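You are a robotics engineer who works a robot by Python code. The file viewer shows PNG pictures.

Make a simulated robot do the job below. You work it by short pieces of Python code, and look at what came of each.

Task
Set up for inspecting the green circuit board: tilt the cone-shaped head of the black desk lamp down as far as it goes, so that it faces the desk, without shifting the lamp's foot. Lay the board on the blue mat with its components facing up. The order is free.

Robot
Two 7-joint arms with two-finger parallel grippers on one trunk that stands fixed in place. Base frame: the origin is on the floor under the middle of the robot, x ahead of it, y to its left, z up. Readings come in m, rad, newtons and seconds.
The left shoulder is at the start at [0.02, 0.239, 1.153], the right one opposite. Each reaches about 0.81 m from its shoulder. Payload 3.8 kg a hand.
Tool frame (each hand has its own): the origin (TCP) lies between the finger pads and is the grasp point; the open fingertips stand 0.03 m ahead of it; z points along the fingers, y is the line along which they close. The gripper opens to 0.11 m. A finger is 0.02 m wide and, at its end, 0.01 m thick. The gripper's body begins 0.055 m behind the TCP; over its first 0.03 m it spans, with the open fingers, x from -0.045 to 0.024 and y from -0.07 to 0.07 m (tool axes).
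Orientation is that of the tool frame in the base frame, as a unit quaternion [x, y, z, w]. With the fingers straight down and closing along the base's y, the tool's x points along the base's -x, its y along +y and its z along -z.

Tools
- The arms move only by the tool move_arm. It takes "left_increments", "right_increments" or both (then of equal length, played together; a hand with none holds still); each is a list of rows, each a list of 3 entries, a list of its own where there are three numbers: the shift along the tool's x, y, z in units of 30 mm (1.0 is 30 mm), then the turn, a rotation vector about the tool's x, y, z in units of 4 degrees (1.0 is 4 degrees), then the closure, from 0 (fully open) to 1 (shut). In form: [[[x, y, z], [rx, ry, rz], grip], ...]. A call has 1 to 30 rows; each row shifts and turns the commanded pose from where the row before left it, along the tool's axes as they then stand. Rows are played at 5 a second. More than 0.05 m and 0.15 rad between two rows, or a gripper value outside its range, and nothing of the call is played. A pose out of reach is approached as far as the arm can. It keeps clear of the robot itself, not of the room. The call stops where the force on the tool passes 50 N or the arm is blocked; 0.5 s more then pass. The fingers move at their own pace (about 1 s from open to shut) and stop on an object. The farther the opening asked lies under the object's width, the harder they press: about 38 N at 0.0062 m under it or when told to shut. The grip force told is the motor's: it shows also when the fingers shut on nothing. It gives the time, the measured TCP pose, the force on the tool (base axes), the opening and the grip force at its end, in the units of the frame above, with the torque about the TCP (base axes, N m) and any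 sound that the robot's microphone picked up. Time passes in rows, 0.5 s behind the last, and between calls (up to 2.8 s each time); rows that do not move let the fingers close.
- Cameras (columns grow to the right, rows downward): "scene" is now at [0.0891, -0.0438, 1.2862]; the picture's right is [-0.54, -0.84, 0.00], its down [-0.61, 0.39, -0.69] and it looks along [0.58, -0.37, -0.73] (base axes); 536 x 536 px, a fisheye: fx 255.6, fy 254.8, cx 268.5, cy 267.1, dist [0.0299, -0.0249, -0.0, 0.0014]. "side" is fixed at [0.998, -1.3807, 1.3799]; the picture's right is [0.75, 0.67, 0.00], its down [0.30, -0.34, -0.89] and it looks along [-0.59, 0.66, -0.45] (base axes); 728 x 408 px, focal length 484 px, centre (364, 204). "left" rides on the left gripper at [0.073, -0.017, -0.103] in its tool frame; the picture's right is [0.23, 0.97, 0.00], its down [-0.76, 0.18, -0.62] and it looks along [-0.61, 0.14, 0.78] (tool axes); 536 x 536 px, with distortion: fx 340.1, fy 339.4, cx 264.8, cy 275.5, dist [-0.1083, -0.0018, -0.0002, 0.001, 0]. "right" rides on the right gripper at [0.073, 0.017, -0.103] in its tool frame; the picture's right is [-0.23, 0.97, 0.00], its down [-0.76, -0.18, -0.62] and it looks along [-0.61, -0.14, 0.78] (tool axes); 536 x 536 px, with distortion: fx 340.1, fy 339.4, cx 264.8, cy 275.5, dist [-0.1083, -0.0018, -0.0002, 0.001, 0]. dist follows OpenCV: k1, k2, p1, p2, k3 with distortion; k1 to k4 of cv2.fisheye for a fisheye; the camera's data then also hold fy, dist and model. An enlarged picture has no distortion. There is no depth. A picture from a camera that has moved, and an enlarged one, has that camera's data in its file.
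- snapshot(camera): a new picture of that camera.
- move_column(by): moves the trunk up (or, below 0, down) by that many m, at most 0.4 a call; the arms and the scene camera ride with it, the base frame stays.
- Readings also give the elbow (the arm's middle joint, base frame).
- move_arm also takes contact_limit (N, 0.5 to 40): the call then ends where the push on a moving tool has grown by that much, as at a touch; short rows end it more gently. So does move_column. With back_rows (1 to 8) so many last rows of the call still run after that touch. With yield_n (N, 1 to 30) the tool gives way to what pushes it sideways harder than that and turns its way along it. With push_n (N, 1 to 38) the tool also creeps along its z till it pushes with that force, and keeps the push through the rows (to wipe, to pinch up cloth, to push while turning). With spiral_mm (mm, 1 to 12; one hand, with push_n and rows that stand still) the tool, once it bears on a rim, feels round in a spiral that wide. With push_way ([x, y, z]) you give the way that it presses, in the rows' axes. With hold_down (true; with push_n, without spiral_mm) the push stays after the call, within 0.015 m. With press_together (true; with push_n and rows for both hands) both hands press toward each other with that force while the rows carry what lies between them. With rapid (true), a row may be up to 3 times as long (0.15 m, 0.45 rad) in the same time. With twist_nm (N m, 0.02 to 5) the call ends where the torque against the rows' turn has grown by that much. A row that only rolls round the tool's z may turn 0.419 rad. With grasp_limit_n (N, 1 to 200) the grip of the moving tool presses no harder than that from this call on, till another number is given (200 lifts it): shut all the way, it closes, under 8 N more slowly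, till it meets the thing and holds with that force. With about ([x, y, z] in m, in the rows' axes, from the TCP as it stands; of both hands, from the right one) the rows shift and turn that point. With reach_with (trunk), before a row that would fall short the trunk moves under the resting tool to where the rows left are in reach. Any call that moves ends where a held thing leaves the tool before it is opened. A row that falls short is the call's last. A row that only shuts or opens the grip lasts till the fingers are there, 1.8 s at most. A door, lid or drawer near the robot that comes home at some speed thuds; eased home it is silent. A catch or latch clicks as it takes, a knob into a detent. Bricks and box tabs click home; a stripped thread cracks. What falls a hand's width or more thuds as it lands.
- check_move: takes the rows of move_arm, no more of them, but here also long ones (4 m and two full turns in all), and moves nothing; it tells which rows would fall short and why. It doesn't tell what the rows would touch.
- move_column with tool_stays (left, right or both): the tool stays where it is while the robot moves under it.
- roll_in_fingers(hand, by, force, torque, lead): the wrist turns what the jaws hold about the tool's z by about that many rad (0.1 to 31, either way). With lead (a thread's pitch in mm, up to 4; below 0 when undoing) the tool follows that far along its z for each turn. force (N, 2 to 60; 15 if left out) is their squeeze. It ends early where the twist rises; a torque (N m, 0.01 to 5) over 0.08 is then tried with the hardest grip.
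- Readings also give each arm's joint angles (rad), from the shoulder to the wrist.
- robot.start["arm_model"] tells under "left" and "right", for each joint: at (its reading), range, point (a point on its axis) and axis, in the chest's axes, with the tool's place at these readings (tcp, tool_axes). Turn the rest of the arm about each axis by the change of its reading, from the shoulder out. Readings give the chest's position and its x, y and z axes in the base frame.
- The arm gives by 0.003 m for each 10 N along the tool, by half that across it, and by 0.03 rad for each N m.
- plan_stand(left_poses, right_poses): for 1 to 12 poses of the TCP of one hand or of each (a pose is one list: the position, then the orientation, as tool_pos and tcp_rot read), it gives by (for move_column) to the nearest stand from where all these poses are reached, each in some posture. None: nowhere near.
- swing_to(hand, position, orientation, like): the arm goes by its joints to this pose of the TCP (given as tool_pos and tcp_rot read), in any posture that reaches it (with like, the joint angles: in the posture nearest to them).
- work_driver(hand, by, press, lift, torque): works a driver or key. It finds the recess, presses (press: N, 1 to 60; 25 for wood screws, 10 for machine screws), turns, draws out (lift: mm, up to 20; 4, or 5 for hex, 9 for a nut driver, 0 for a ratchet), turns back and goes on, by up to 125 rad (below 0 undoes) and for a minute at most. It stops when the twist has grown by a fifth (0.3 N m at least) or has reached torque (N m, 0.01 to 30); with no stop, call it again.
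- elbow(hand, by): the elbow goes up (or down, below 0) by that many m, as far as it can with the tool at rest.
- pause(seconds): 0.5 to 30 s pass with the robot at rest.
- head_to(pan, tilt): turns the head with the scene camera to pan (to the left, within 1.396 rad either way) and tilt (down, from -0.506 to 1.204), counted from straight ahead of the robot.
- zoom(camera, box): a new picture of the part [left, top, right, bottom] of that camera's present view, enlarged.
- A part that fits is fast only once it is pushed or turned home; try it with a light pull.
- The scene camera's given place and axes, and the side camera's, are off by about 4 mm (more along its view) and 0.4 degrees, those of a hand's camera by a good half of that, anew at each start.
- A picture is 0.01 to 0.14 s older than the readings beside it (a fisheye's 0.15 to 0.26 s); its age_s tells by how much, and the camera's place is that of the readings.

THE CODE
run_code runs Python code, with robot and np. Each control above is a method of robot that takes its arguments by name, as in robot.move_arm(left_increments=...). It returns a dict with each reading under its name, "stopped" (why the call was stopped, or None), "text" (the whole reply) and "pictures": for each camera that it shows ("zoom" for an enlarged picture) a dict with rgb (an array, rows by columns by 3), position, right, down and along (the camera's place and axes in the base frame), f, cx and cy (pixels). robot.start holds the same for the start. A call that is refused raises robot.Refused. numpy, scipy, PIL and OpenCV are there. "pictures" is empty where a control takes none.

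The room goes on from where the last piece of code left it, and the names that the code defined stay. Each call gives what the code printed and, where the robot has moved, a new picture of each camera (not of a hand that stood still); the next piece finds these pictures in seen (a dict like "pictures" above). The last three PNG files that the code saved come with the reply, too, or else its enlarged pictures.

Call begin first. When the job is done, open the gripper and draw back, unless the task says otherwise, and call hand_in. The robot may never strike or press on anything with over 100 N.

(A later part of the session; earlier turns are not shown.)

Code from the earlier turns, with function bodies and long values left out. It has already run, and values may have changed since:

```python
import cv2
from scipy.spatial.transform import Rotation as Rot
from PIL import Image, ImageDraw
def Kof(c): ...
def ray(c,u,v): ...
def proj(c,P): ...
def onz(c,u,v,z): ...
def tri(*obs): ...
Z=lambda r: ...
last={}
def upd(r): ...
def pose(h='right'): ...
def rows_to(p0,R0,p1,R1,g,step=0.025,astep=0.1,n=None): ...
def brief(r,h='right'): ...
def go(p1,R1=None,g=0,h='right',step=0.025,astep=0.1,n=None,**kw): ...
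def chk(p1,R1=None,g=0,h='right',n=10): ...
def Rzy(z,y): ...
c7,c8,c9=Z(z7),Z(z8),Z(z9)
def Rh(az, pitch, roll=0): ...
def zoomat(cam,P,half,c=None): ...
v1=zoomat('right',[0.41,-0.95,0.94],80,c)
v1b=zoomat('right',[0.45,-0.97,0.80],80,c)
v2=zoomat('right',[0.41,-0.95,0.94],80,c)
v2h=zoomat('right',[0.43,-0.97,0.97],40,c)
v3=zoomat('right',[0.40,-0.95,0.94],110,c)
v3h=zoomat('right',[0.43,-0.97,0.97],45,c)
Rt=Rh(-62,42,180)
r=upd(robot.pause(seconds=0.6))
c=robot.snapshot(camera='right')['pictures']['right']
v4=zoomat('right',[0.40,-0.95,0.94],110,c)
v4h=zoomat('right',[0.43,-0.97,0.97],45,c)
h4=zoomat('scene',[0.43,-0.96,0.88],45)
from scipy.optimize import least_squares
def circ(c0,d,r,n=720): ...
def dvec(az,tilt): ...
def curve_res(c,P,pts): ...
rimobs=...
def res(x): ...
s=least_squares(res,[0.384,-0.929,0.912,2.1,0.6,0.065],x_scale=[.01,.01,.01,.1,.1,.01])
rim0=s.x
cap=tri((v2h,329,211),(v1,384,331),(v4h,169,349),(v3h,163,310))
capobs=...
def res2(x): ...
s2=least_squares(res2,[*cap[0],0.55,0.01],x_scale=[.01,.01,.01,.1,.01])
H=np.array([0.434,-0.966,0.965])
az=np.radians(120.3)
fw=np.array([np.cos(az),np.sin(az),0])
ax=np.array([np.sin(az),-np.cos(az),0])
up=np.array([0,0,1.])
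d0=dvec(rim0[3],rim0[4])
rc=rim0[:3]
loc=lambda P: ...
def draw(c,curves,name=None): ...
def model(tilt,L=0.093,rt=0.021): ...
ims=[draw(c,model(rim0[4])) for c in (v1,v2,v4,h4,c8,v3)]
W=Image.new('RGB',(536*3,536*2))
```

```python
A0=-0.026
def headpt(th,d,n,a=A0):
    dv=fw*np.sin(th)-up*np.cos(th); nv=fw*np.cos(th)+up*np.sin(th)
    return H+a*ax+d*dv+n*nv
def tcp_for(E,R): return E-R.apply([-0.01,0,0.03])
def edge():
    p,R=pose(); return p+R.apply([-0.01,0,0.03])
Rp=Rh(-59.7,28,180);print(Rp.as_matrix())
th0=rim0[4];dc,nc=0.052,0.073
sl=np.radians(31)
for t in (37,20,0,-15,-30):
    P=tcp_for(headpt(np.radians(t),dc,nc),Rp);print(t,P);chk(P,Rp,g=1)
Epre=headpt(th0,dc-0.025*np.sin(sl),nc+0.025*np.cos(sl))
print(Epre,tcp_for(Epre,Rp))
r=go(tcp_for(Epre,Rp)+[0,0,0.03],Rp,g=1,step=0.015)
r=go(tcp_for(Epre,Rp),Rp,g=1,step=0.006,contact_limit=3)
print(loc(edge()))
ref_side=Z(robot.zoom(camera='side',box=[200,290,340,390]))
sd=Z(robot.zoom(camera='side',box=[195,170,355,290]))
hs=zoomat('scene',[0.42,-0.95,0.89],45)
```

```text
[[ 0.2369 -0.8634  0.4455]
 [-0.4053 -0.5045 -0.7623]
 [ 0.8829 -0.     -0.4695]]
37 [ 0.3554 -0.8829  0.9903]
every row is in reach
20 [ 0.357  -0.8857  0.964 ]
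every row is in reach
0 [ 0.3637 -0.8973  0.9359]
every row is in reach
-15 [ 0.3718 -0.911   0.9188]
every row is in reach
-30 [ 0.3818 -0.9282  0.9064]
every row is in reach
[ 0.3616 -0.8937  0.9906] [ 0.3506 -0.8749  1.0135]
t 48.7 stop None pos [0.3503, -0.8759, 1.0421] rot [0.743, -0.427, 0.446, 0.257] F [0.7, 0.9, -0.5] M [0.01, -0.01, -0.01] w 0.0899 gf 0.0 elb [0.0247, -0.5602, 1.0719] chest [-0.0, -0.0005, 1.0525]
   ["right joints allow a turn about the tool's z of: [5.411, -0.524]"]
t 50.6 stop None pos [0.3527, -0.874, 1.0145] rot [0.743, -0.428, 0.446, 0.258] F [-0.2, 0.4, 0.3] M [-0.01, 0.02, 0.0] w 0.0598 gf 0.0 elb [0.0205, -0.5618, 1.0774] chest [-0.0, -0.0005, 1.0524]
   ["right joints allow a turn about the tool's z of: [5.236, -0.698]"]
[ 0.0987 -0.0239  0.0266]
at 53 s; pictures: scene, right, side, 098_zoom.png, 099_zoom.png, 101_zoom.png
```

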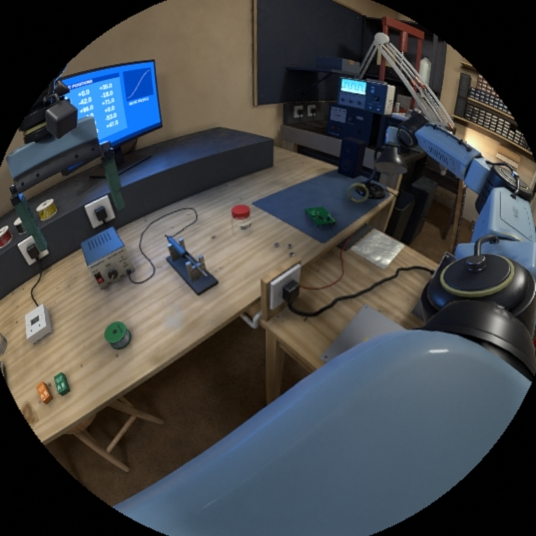

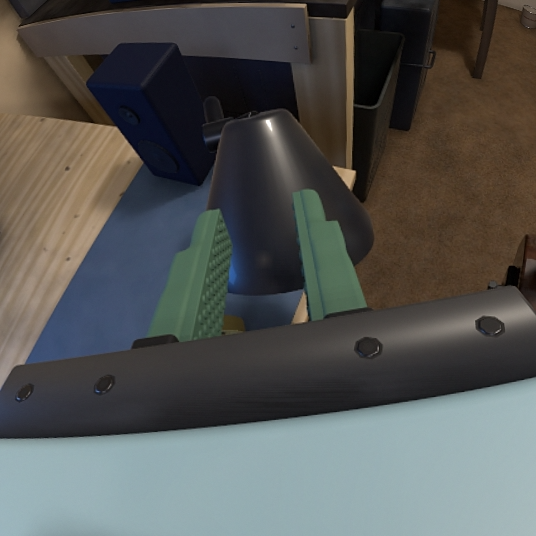

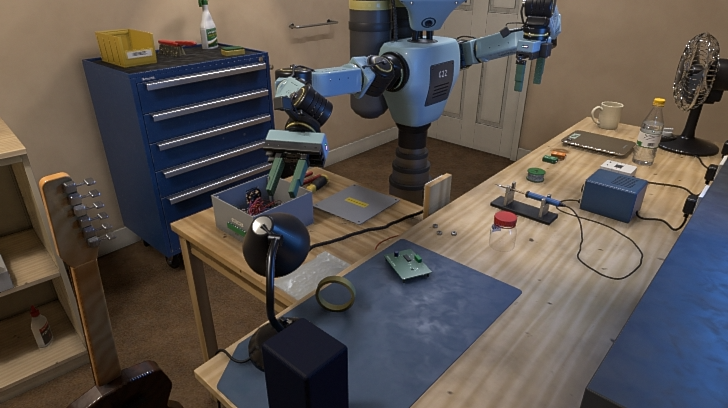

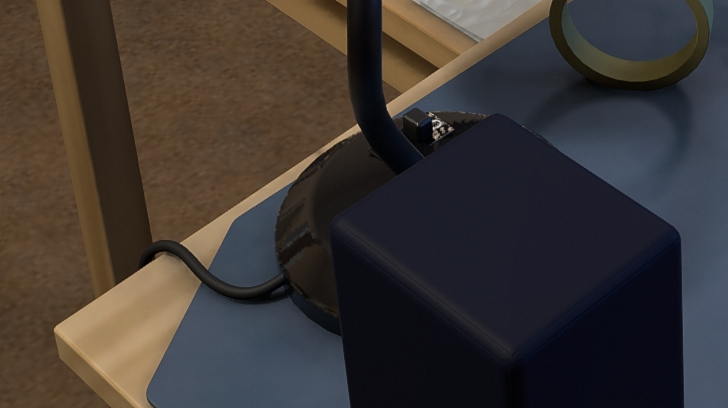

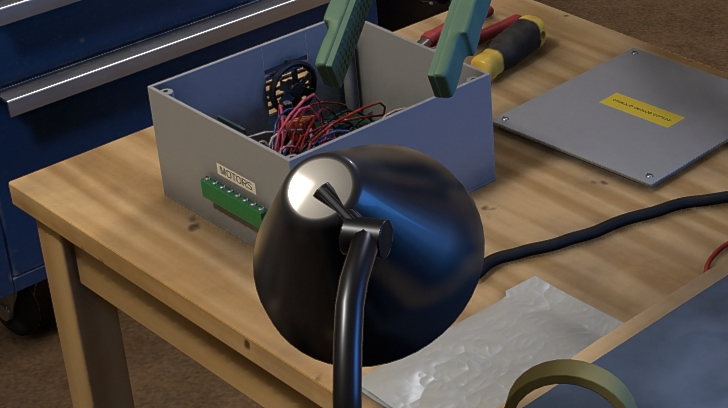

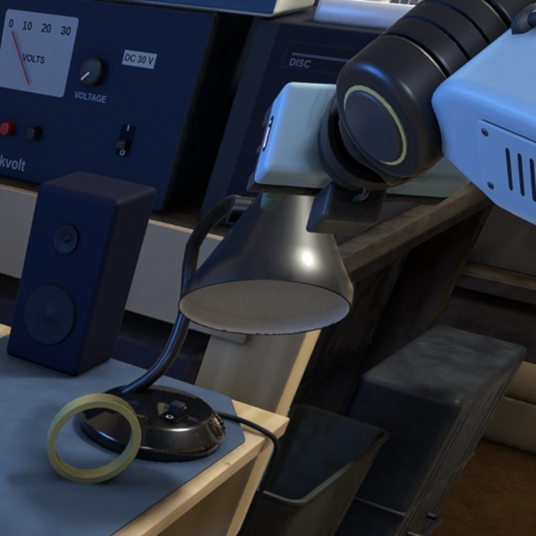

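```python
r=upd(robot.move_arm(right_increments=[[[0,0,0],[0,0,0],1.0]]*5,grasp_limit_n=200));brief(r)
r=upd(robot.head_to(pan=-1.1,tilt=0.4))
r=upd(robot.pause(seconds=1.5));brief(r);F0=np.array(r['right_force'])
ref_sc=zoomat('scene',[0.43,-0.96,0.87],42)
def st():
    e=loc(edge());F=np.array(last['right_force'])-F0
    print('edge f,a,z',e,'r',round(np.hypot(e[0],e[2]),4),'ang',round(np.degrees(np.arctan2(e[0],-e[2])),1),'F f,a,z',np.round([F@fw,F@ax,F[2]],2))
st()
E1=headpt(th0,dc+0.004*np.sin(sl),nc-0.004*np.cos(sl))
r=go(tcp_for(E1,Rp),Rp,g=1,step=0.0015,contact_limit=2.0)
r=upd(robot.pause(seconds=1.0));st()
sd=Z(robot.zoom(camera='side',box=[195,170,355,290]))
```

```text
t 55.3 stop None pos [0.3526, -0.8741, 1.0144] rot [0.743, -0.428, 0.446, 0.258] F [0.8, 0.3, 0.5] M [0.02, -0.05, 0.01] w 0.0002 gf 0.1 elb [0.0205, -0.5618, 1.0774] chest [-0.0, -0.0005, 1.0524]
   ["right joints allow a turn about the tool's z of: [5.236, -0.698]"]
t 58.0 stop None pos [0.3526, -0.8741, 1.0144] rot [0.743, -0.428, 0.446, 0.258] F [-0.6, 0.1, 0.8] M [0.05, -0.03, -0.02] w 0.0002 gf 0.1 elb [0.0205, -0.5618, 1.0774] chest [-0.0, -0.0005, 1.0524]
edge f,a,z [ 0.0986 -0.024   0.0265] r 0.1021 ang 105.0 F f,a,z [0. 0. 0.]
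t 62.3 stop None pos [0.354, -0.8828, 0.9872] rot [0.743, -0.428, 0.446, 0.258] F [-0.4, -0.4, 0.0] M [-0.04, 0.0, -0.01] w 0.0002 gf 0.1 elb [0.0244, -0.5633, 1.0701] chest [-0.0, -0.0005, 1.0524]
   ["right joints allow a turn about the tool's z of: [5.236, -0.698]"]
edge f,a,z [ 0.0904 -0.0271 -0.0007] r 0.0904 ang 89.5 F f,a,z [-0.14  1.43 -0.2 ]
at 63 s; pictures: scene, right, side, 107_zoom.png, 110_zoom.png
```

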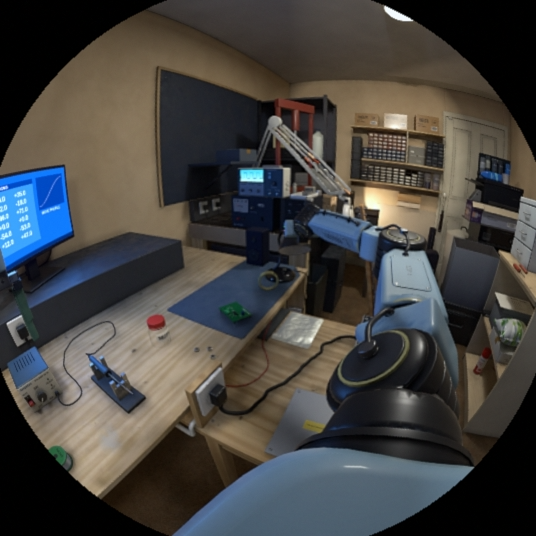

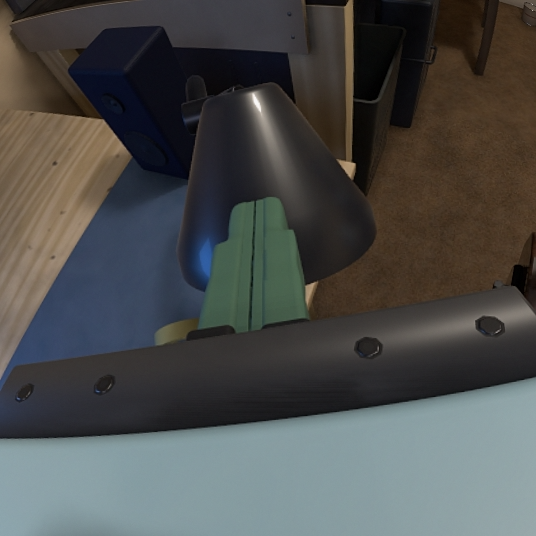

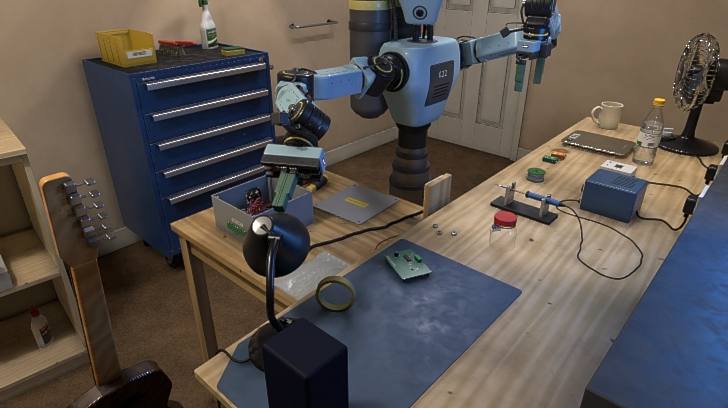

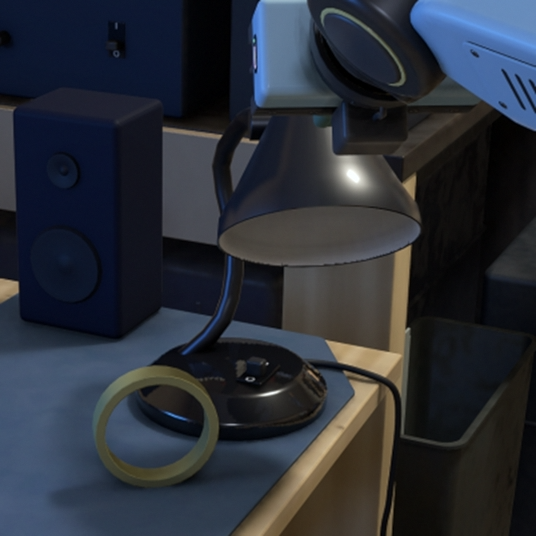

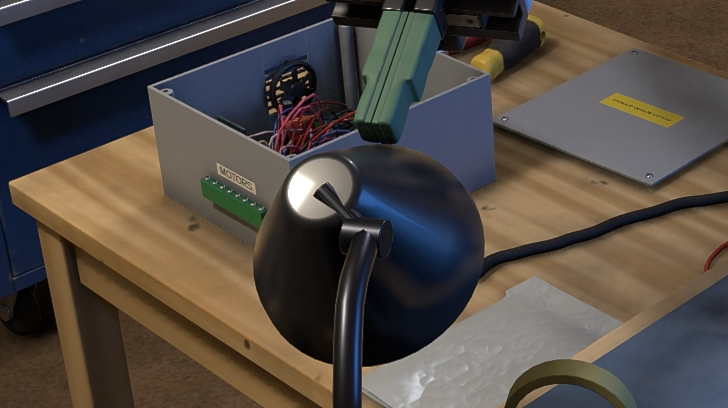

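```python
print(r['text'])
def arc(da,rad=None,step=1.0,limit=3.0,R1=None):
    e=loc(edge());r0=np.hypot(e[0],e[2]);a0=np.arctan2(e[0],-e[2])
    if rad is None:rad=r0
    n=int(np.ceil(abs(da)/step));p,R=pose();Rs=R;rows=[]
    if R1 is None:R1=R
    rv=(R.inv()*R1).as_rotvec()
    for i in range(1,n+1):
        a=a0+np.radians(da)*i/n;rr=r0+(rad-r0)*i/n
        E=H+ax*(e[1]+(A0-e[1])*i/n)+fw*rr*np.sin(a)-up*rr*np.cos(a)
        Rn=Rs*Rot.from_rotvec(rv*i/n);pn=tcp_for(E,Rn)
        rows+=rows_to(p,R,pn,Rn,1,n=1);p,R=pn,Rn
    r=upd(robot.move_arm(right_increments=rows,contact_limit=limit));print(r['stopped']);st();return r
def look():
    a=Z(robot.zoom(camera='side',box=[195,170,355,290]))
    b=zoomat('scene',[0.43,-0.96,0.87],42)
    c=Z(robot.zoom(camera='side',box=[200,290,340,390]))
    return a,b,c
r=arc(-10,rad=0.089)
r=upd(robot.pause(seconds=1.0));st()
L1=look()
```

```text
time: 63.3
left_tool_pos: [0.4211, -0.0374, 1.0759]
left_tcp_rot: [-0.001, 1.0, 0.0, 0.0]
left_force: [-0.5, 0.4, -0.2]
left_mean force: [-0.02, 0.04, -0.03]
left_moment: [0.0, 0.02, -0.02]
left_grip_width: 0.1102
left_gripper_force: 0.2
left_joint angles: [1.871, 0.04, -1.285, 1.288, -1.351, 1.932, -1.812]
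left_elbow: [0.3269, 0.2243, 1.1549]
right_tool_pos: [0.3541, -0.8827, 0.9872]
right_tcp_rot: [0.743, -0.428, 0.446, 0.258]
right_force: [0.7, 0.7, 0.6]
right_mean force: [0.12, -0.07, -0.19]
right_moment: [0.01, 0.0, 0.0]
right_grip_width: 0.0002
right_gripper_force: 0.0
right_joint angles: [0.892, 1.66, -0.902, 1.11, 0.892, -0.707, -2.283]
right_elbow: [0.0244, -0.5633, 1.0701]
trunk travel left (down, up): [-0.149, 0.421]
chest position: [-0.0, -0.0005, 1.0524]
chest axes: [[1.0, 0.0, 0.0], [0.0, 1.0, 0.0], [0.0, 0.0, 1.0]]
head pan, tilt: [-1.098, 0.4]
stopped in row 4 (right hand): the force on the tool changed by as much as was asked; the commanded pose now lies on the row's line, as far along as the tool got
edge f,a,z [ 0.0888 -0.0264 -0.0047] r 0.0889 ang 87.0 F f,a,z [ 0.11  0.41 -0.3 ]
edge f,a,z [ 0.0886 -0.0264 -0.0046] r 0.0887 ang 87.0 F f,a,z [-1.55  1.06 -0.3 ]
at 66 s; pictures: scene, right, side, 114_zoom.png, 116_zoom.png, 117_zoom.png
```

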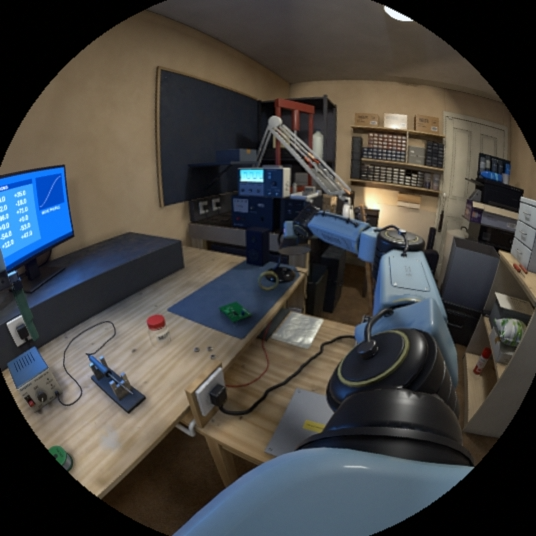

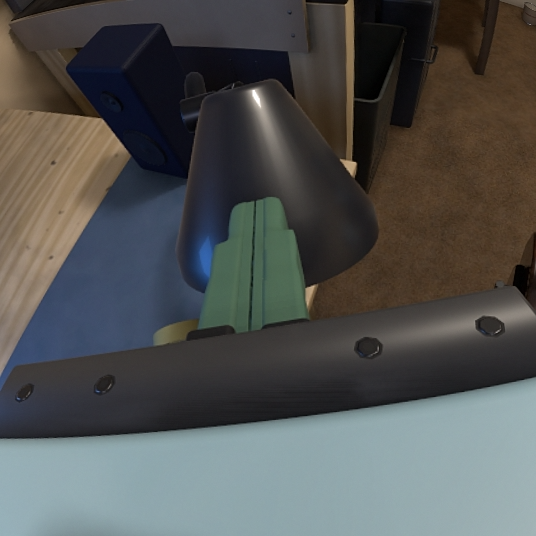

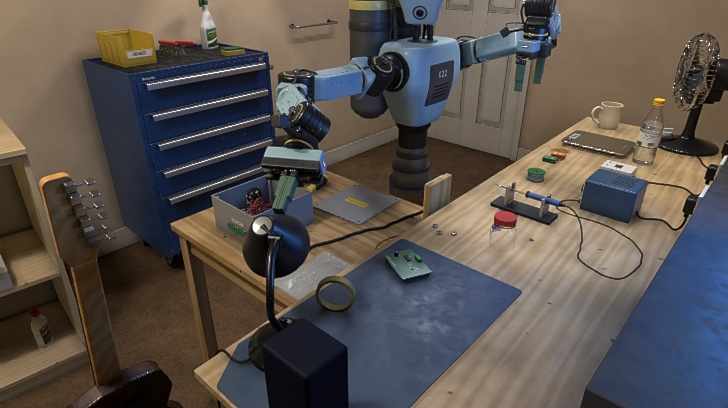

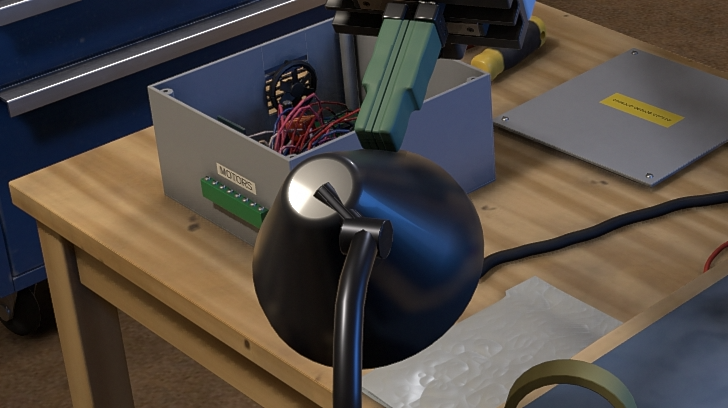

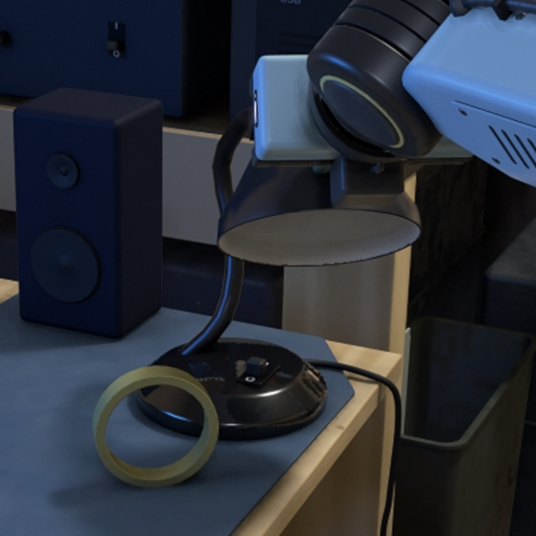

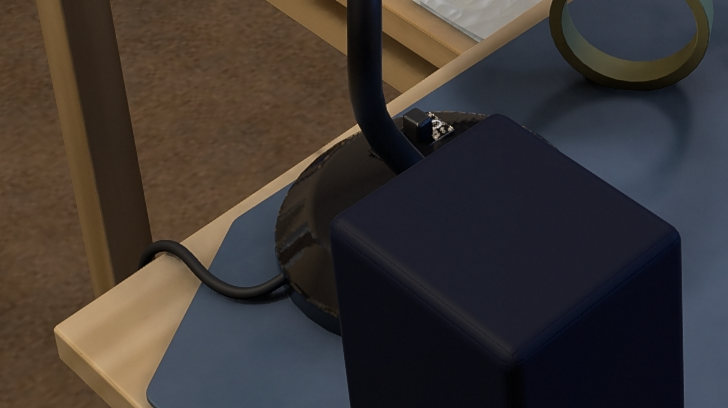

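```python
F0=np.zeros(3)
def st():
    e=loc(edge());F=np.array(last['right_force'])
    s='edge f,a,z %s r %.4f ang %.1f F f,a,z %s'%(e,np.hypot(e[0],e[2]),np.degrees(np.arctan2(e[0],-e[2])),np.round([F@fw,F@ax,F[2]],2))
    if 'right_mean force' in last:
        F=np.array(last['right_mean force']);s+=' mean %s'%np.round([F@fw,F@ax,F[2]],2)
    print(s)
def upd(r):
    last.clear();last.update({k:v for k,v in r.items() if k!='pictures'}); return r
st()
r=arc(-6,rad=0.089,step=0.6,limit=5)
r=upd(robot.pause(seconds=1.0));st()
L2=look()
```

```text
edge f,a,z [ 0.0886 -0.0264 -0.0046] r 0.0887 ang 87.0 F f,a,z [-1.16  0.6   0.5 ] mean [ 0.43 -0.13 -0.27]
None
edge f,a,z [ 0.089  -0.0271 -0.0123] r 0.0898 ang 82.1 F f,a,z [2.3  0.42 1.9 ]
edge f,a,z [ 0.0889 -0.0272 -0.0126] r 0.0898 ang 81.9 F f,a,z [2.3  0.42 2.  ] mean [2.51 0.37 1.96]
at 69 s; pictures: scene, right, side, 121_zoom.png, 123_zoom.png, 124_zoom.png
```

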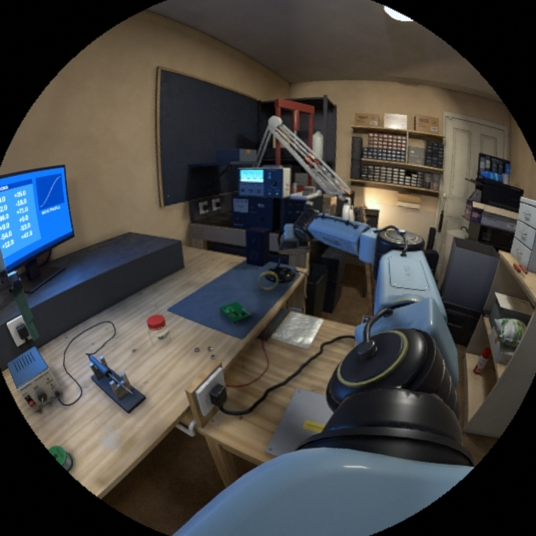

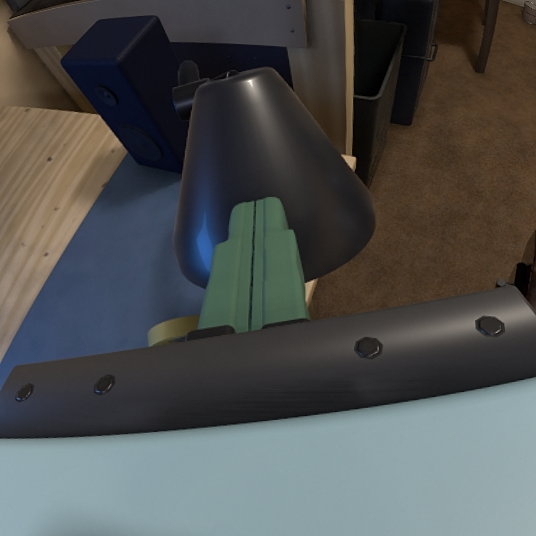

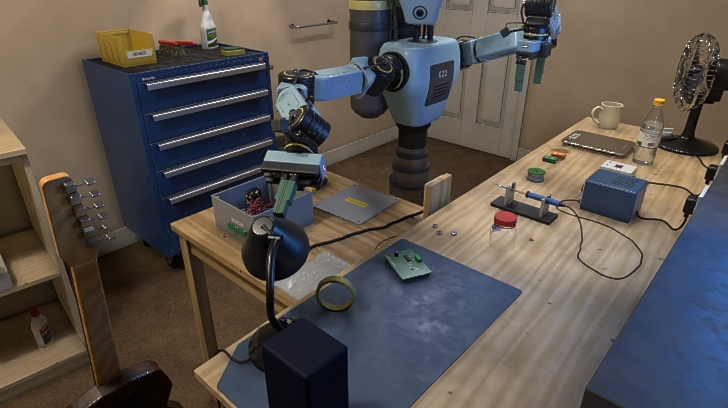

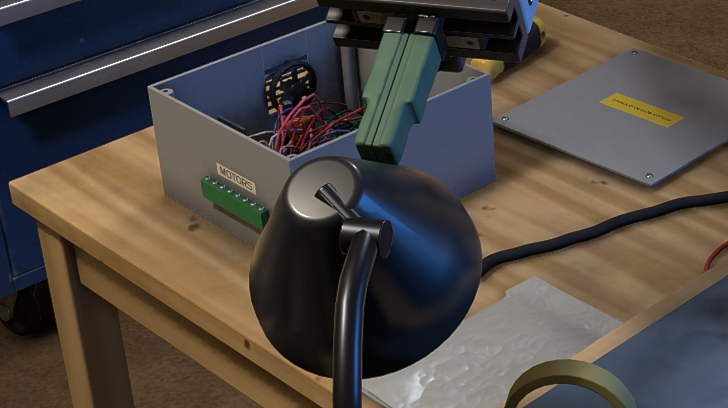

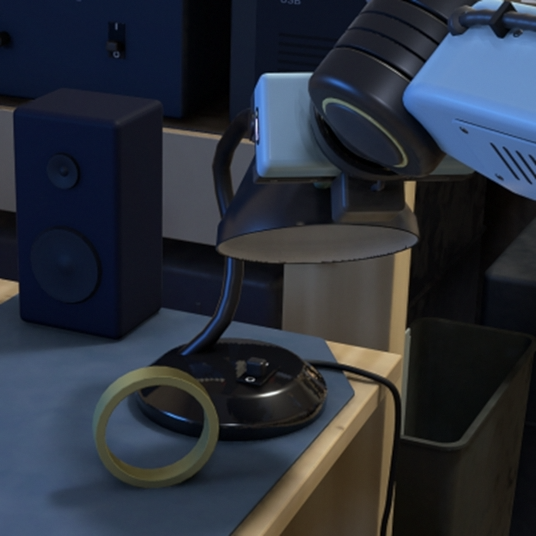

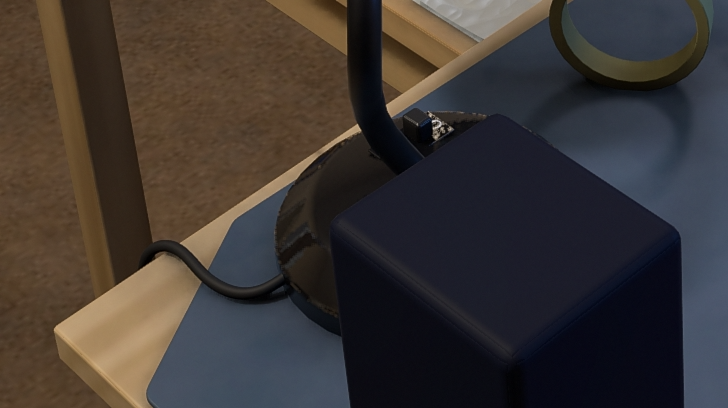

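```python
def foot_shift(c):
    g0=cv2.cvtColor(ref_side['rgb'].astype(np.uint8),cv2.COLOR_RGB2GRAY);g1=cv2.cvtColor(c['rgb'].astype(np.uint8),cv2.COLOR_RGB2GRAY)
    out=[]
    for (x0,y0,x1,y1) in [(262,170,325,300),(395,100,460,140),(335,20,395,130)]:
        m=cv2.matchTemplate(g1[y0-15:y1+15,x0-15:x1+15],g0[y0:y1,x0:x1],cv2.TM_CCOEFF_NORMED);_,v,_,l=cv2.minMaxLoc(m);out.append((l[0]-15,l[1]-15,round(v,2)))
    print('foot px shift (0.35 mm/px)',out)
foot_shift(L2[2])
r=arc(-10,rad=0.092,step=0.6,limit=2.5)
r=upd(robot.pause(seconds=1.0));st()
L3=look();foot_shift(L3[2])
```

```text
foot px shift (0.35 mm/px) [(0, 0, 1.0), (0, 0, 0.97), (0, 0, 1.0)]
stopped in row 8 (right hand): the force on the tool changed by as much as was asked; the commanded pose now lies on the row's line, as far along as the tool got
edge f,a,z [ 0.0899 -0.0273 -0.0189] r 0.0918 ang 78.1 F f,a,z [-0.12 -0.19  0.2 ]
edge f,a,z [ 0.0888 -0.0264 -0.0185] r 0.0907 ang 78.2 F f,a,z [ 0.61 -0.45  0.7 ] mean [ 0.23 -0.03  0.36]
foot px shift (0.35 mm/px) [(0, 0, 1.0), (0, 0, 0.97), (0, 0, 1.0)]
at 72 s; pictures: scene, right, side, 128_zoom.png, 130_zoom.png, 131_zoom.png
```

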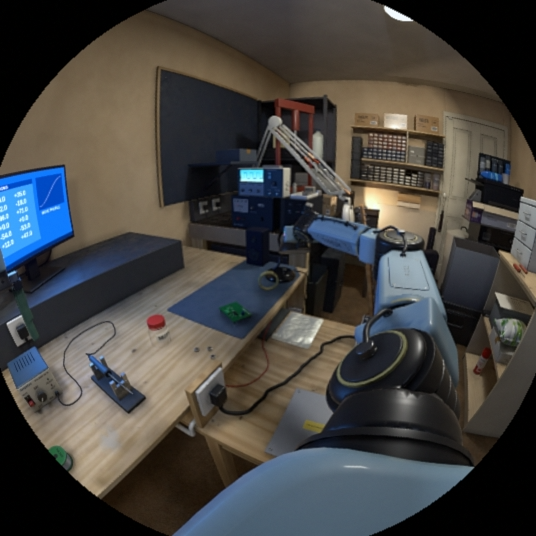

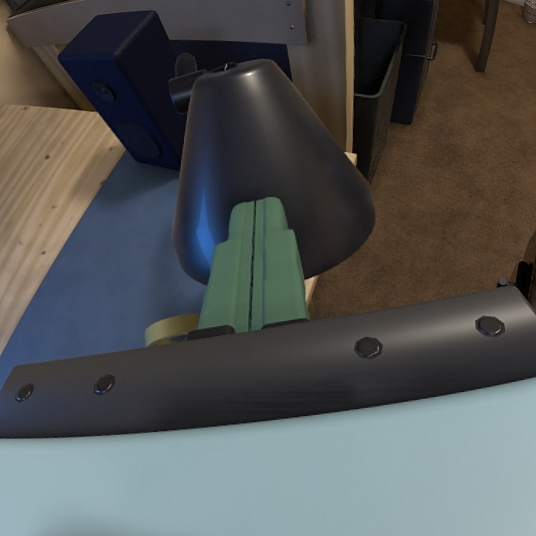

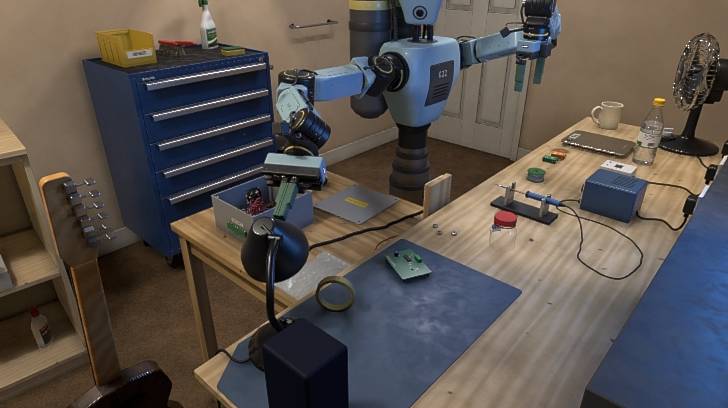

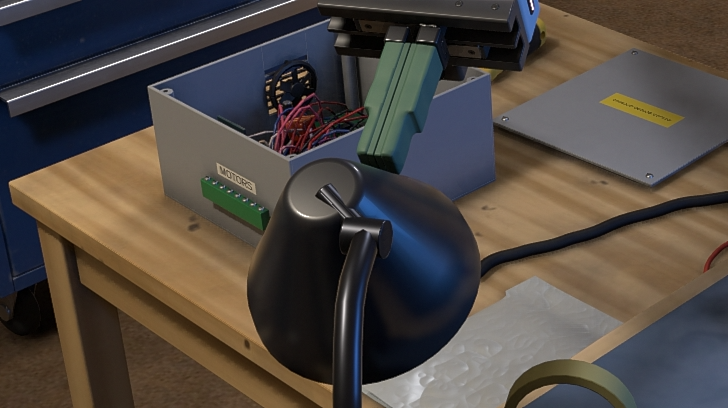

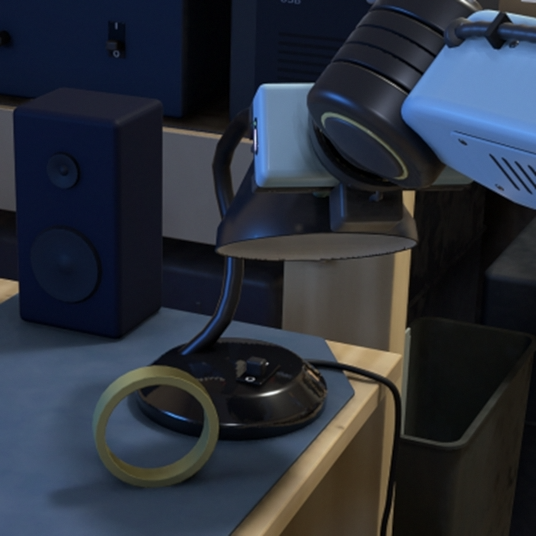

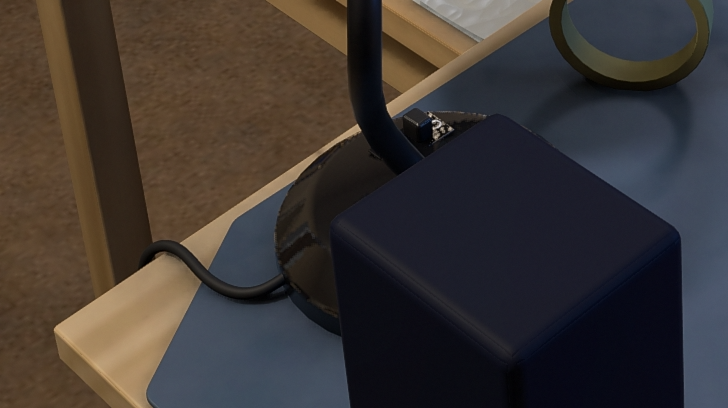

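```python
r=arc(-10,rad=0.092,step=0.6,limit=5)
r=upd(robot.pause(seconds=1.0));st()
L4=look();foot_shift(L4[2])
```

```text
None
edge f,a,z [ 0.0871 -0.0277 -0.0329] r 0.0931 ang 69.3 F f,a,z [ 1.6  -1.15  2.4 ]
edge f,a,z [ 0.0871 -0.0274 -0.0332] r 0.0932 ang 69.1 F f,a,z [ 1.38 -0.58  1.4 ] mean [ 1.22 -0.93  1.58]
foot px shift (0.35 mm/px) [(0, 0, 1.0), (0, 0, 0.88), (0, 0, 1.0)]
at 77 s; pictures: scene, right, side, 135_zoom.png, 137_zoom.png, 138_zoom.png
```

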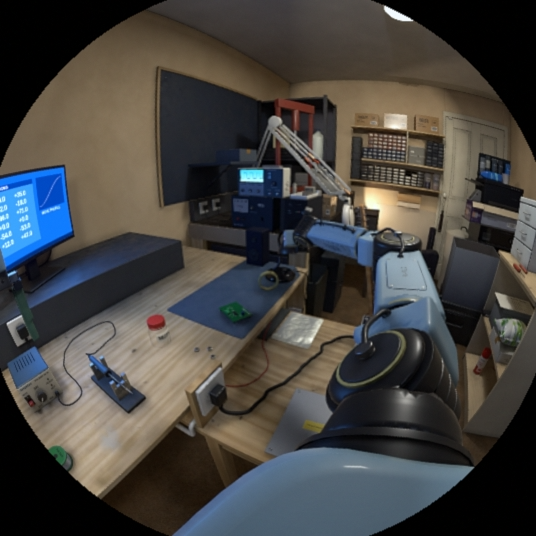

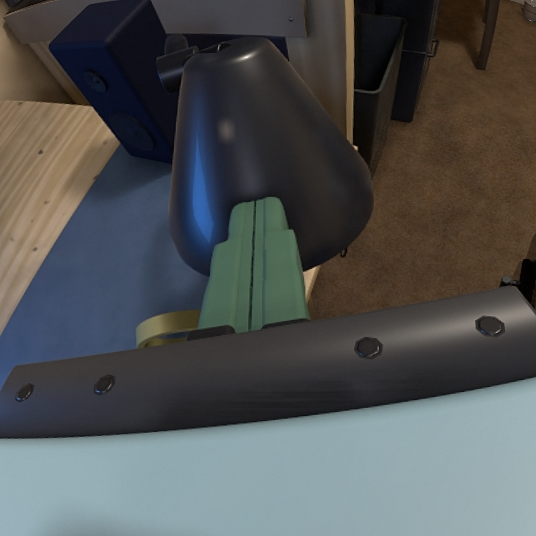

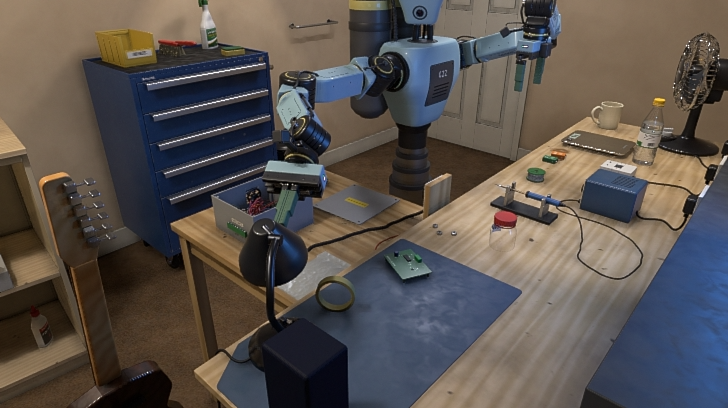

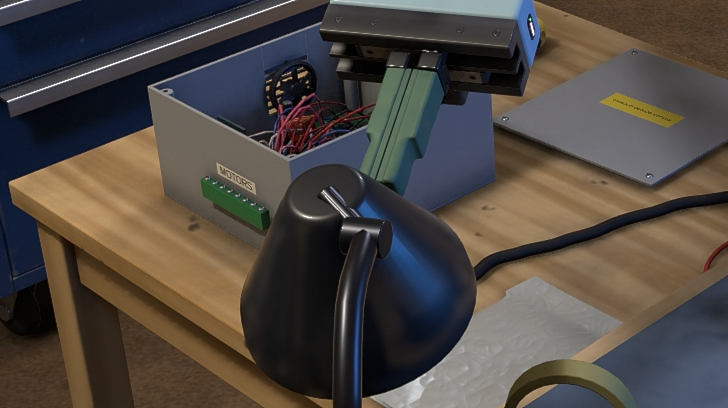

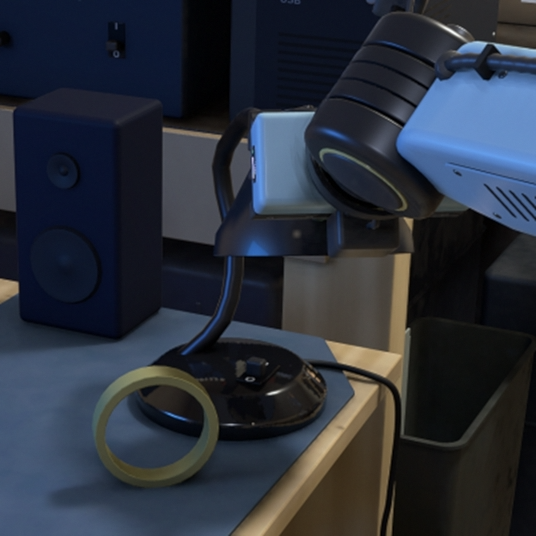

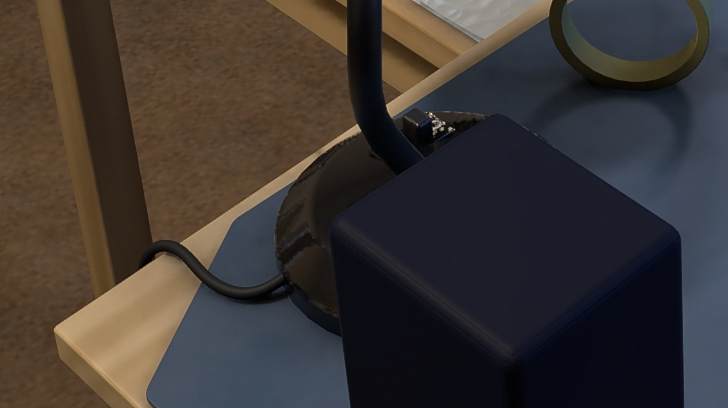

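```python
r=arc(-10,rad=0.0925,step=0.5,limit=3.5)
r=upd(robot.pause(seconds=1.0));st()
L5=look();foot_shift(L5[2])
```

```text
stopped in row 18 (right hand): the force on the tool changed by as much as was asked; the commanded pose now lies on the row's line, as far along as the tool got
edge f,a,z [ 0.0804 -0.0259 -0.0447] r 0.0920 ang 60.9 F f,a,z [2.29 0.64 2.  ]
edge f,a,z [ 0.0802 -0.0259 -0.0444] r 0.0917 ang 61.0 F f,a,z [ 1.03  0.02 -0.5 ] mean [1.17 0.07 0.57]
foot px shift (0.35 mm/px) [(0, 0, 0.99), (0, 1, 0.79), (0, 0, 1.0)]
at 82 s; pictures: scene, right, side, 142_zoom.png, 144_zoom.png, 145_zoom.png
```

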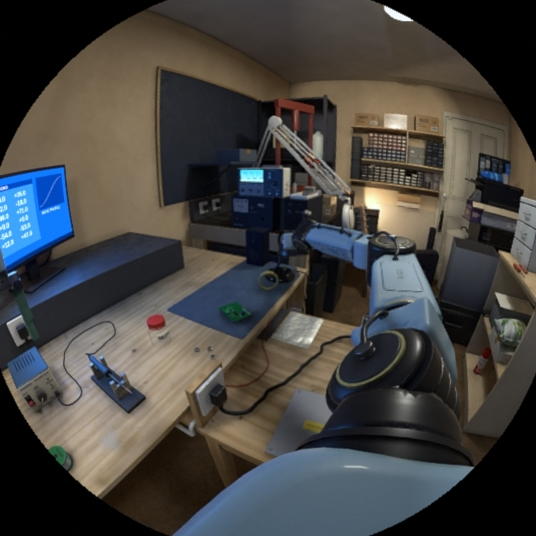

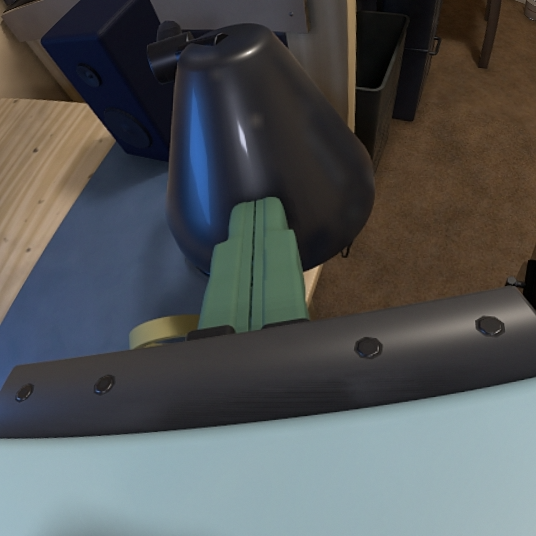

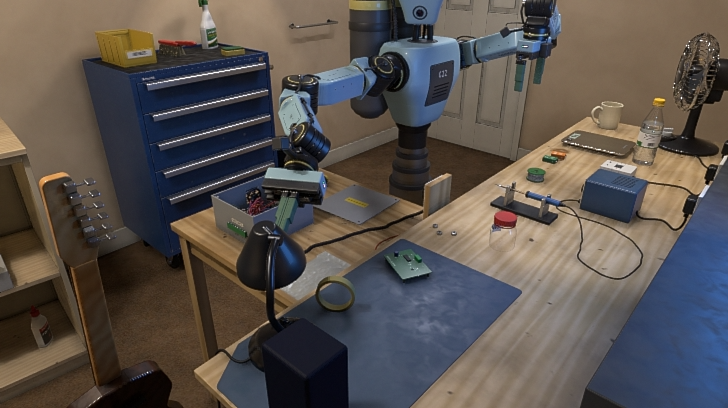

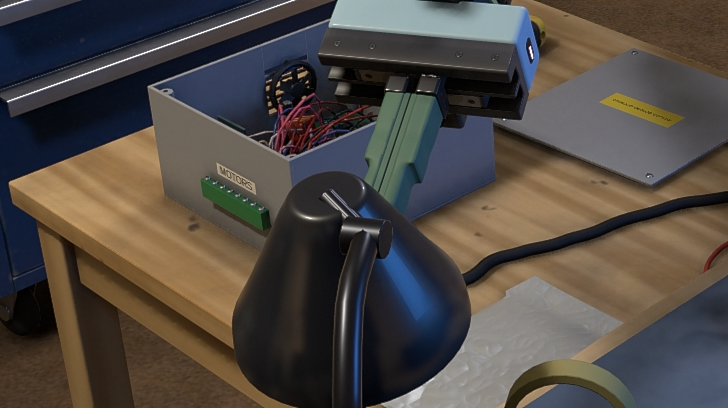

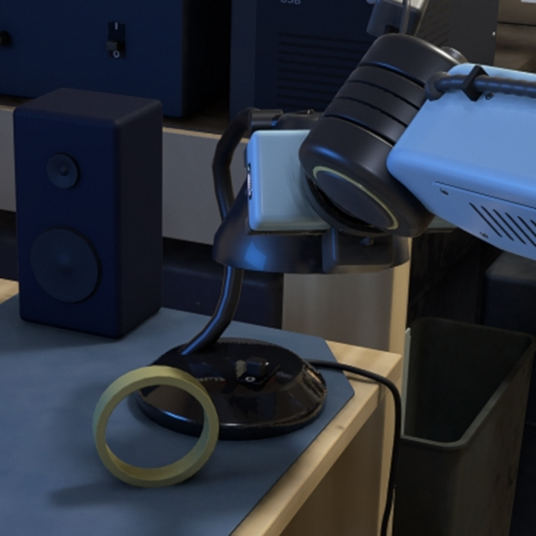

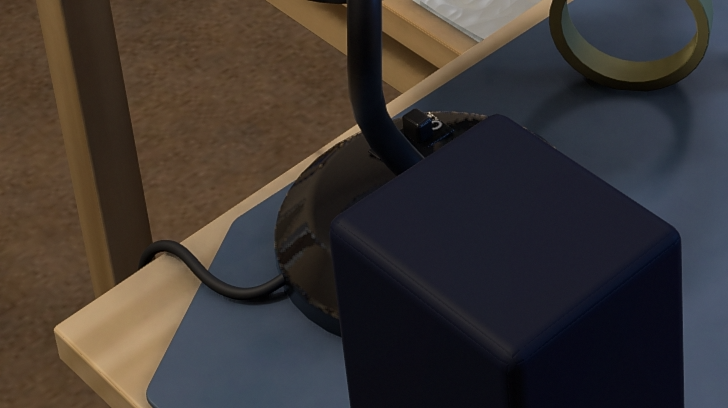

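```python
def headlook():
    return Z(robot.zoom(camera='side',box=[205,205,345,305]))
hA=headlook()
r=arc(-5,rad=0.093,step=0.25,limit=4.0)
r=upd(robot.pause(seconds=1.0));st()
hB=headlook()
b=zoomat('scene',[0.43,-0.96,0.87],42)
c=Z(robot.zoom(camera='side',box=[200,290,340,390]));foot_shift(c)
W=Image.new('RGB',(728*2,408));W.paste(Image.fromarray(hA['rgb']),(0,0));W.paste(Image.fromarray(hB['rgb']),(728,0));W.save('cmp.png')
Image.fromarray(b['rgb']).save('sc.png')
```

```text
None
edge f,a,z [ 0.0782 -0.0261 -0.0517] r 0.0938 ang 56.5 F f,a,z [ 2.11 -0.04  1.6 ]
edge f,a,z [ 0.0782 -0.0261 -0.0518] r 0.0938 ang 56.5 F f,a,z [3.22 0.03 1.6 ] mean [ 2.18 -0.04  1.92]
foot px shift (0.35 mm/px) [(0, 0, 0.99), (0, 1, 0.77), (0, 0, 0.99)]
at 87 s; pictures: scene, right, side, cmp.png, sc.png
```

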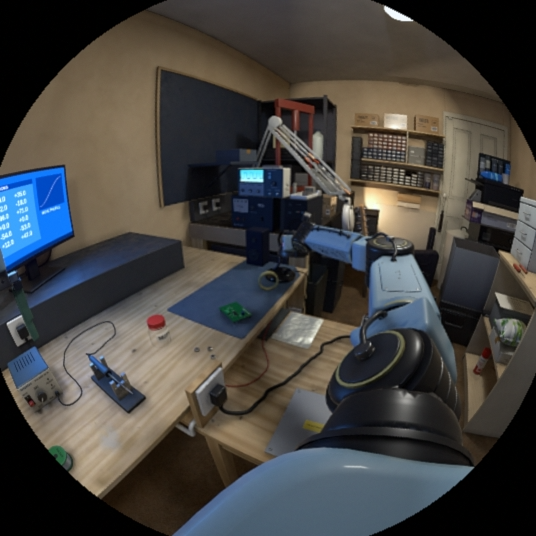

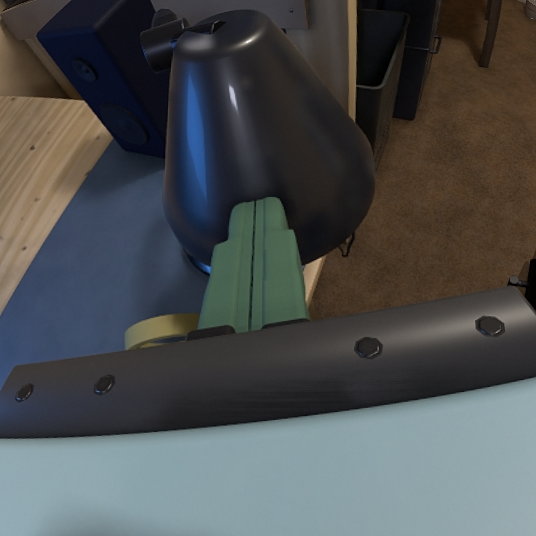

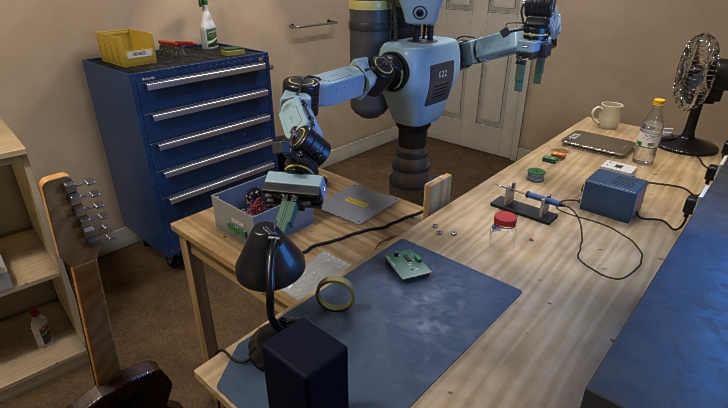

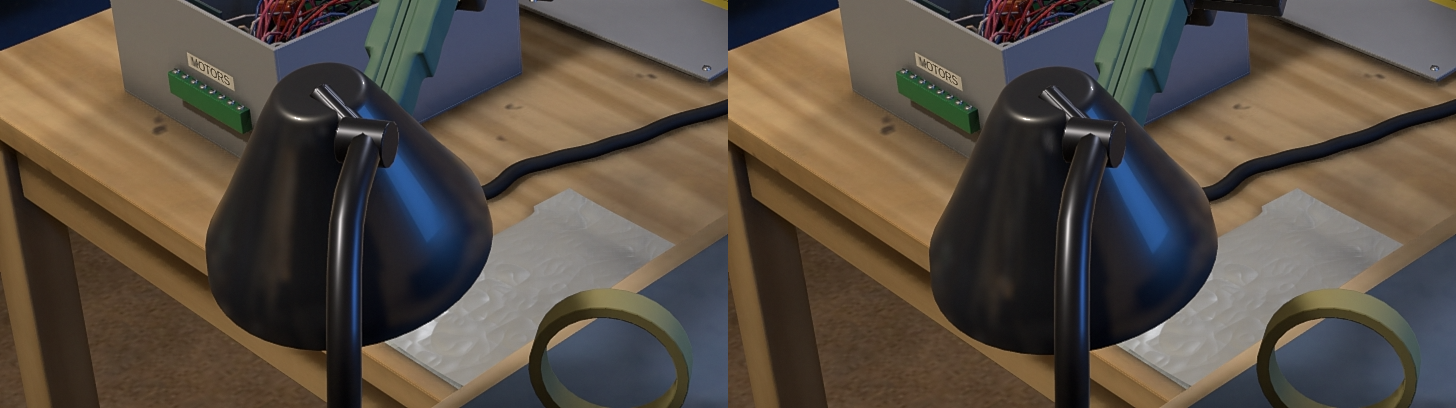

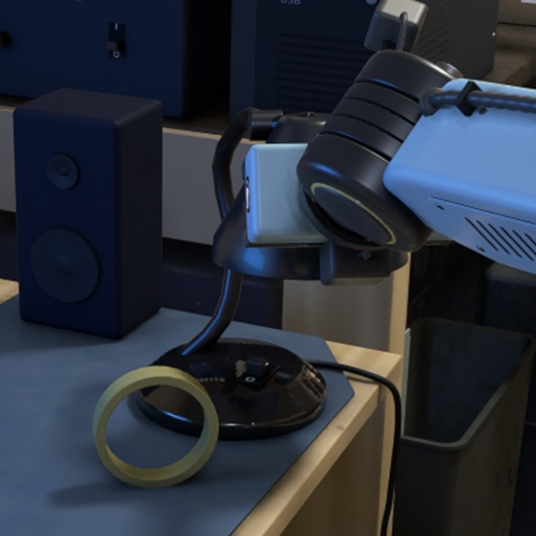

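```python
def stepcmp(da,rad,limit,pitch=None,step=0.25):
    global hA,hB
    hA=headlook()
    r=arc(da,rad=rad,step=step,limit=limit,R1=None if pitch is None else Rh(-59.7,pitch,180))
    r=upd(robot.pause(seconds=1.0));st()
    hB=headlook()
    b=zoomat('scene',[0.43,-0.96,0.87],42)
    c=Z(robot.zoom(camera='side',box=[200,290,340,390]));foot_shift(c)
    W=Image.new('RGB',(728*2,408));W.paste(Image.fromarray(hA['rgb']),(0,0));W.paste(Image.fromarray(hB['rgb']),(728,0));W.save('cmp.png')
    Image.fromarray(b['rgb']).save('sc.png')
stepcmp(-7,0.0945,3.0,pitch=23)
```

```text
stopped in row 5 (right hand): the force on the tool changed by as much as was asked; the commanded pose now lies on the row's line, as far along as the tool got
edge f,a,z [ 0.0781 -0.0261 -0.0518] r 0.0938 ang 56.4 F f,a,z [ 2.71 -0.27  2.4 ]
edge f,a,z [ 0.0778 -0.0261 -0.0514] r 0.0933 ang 56.6 F f,a,z [ 2.76  1.03 -0.1 ] mean [2.38 0.09 0.64]
foot px shift (0.35 mm/px) [(0, 0, 0.99), (0, 1, 0.77), (0, 0, 0.99)]
at 89 s; pictures: scene, side, cmp.png, sc.png
```

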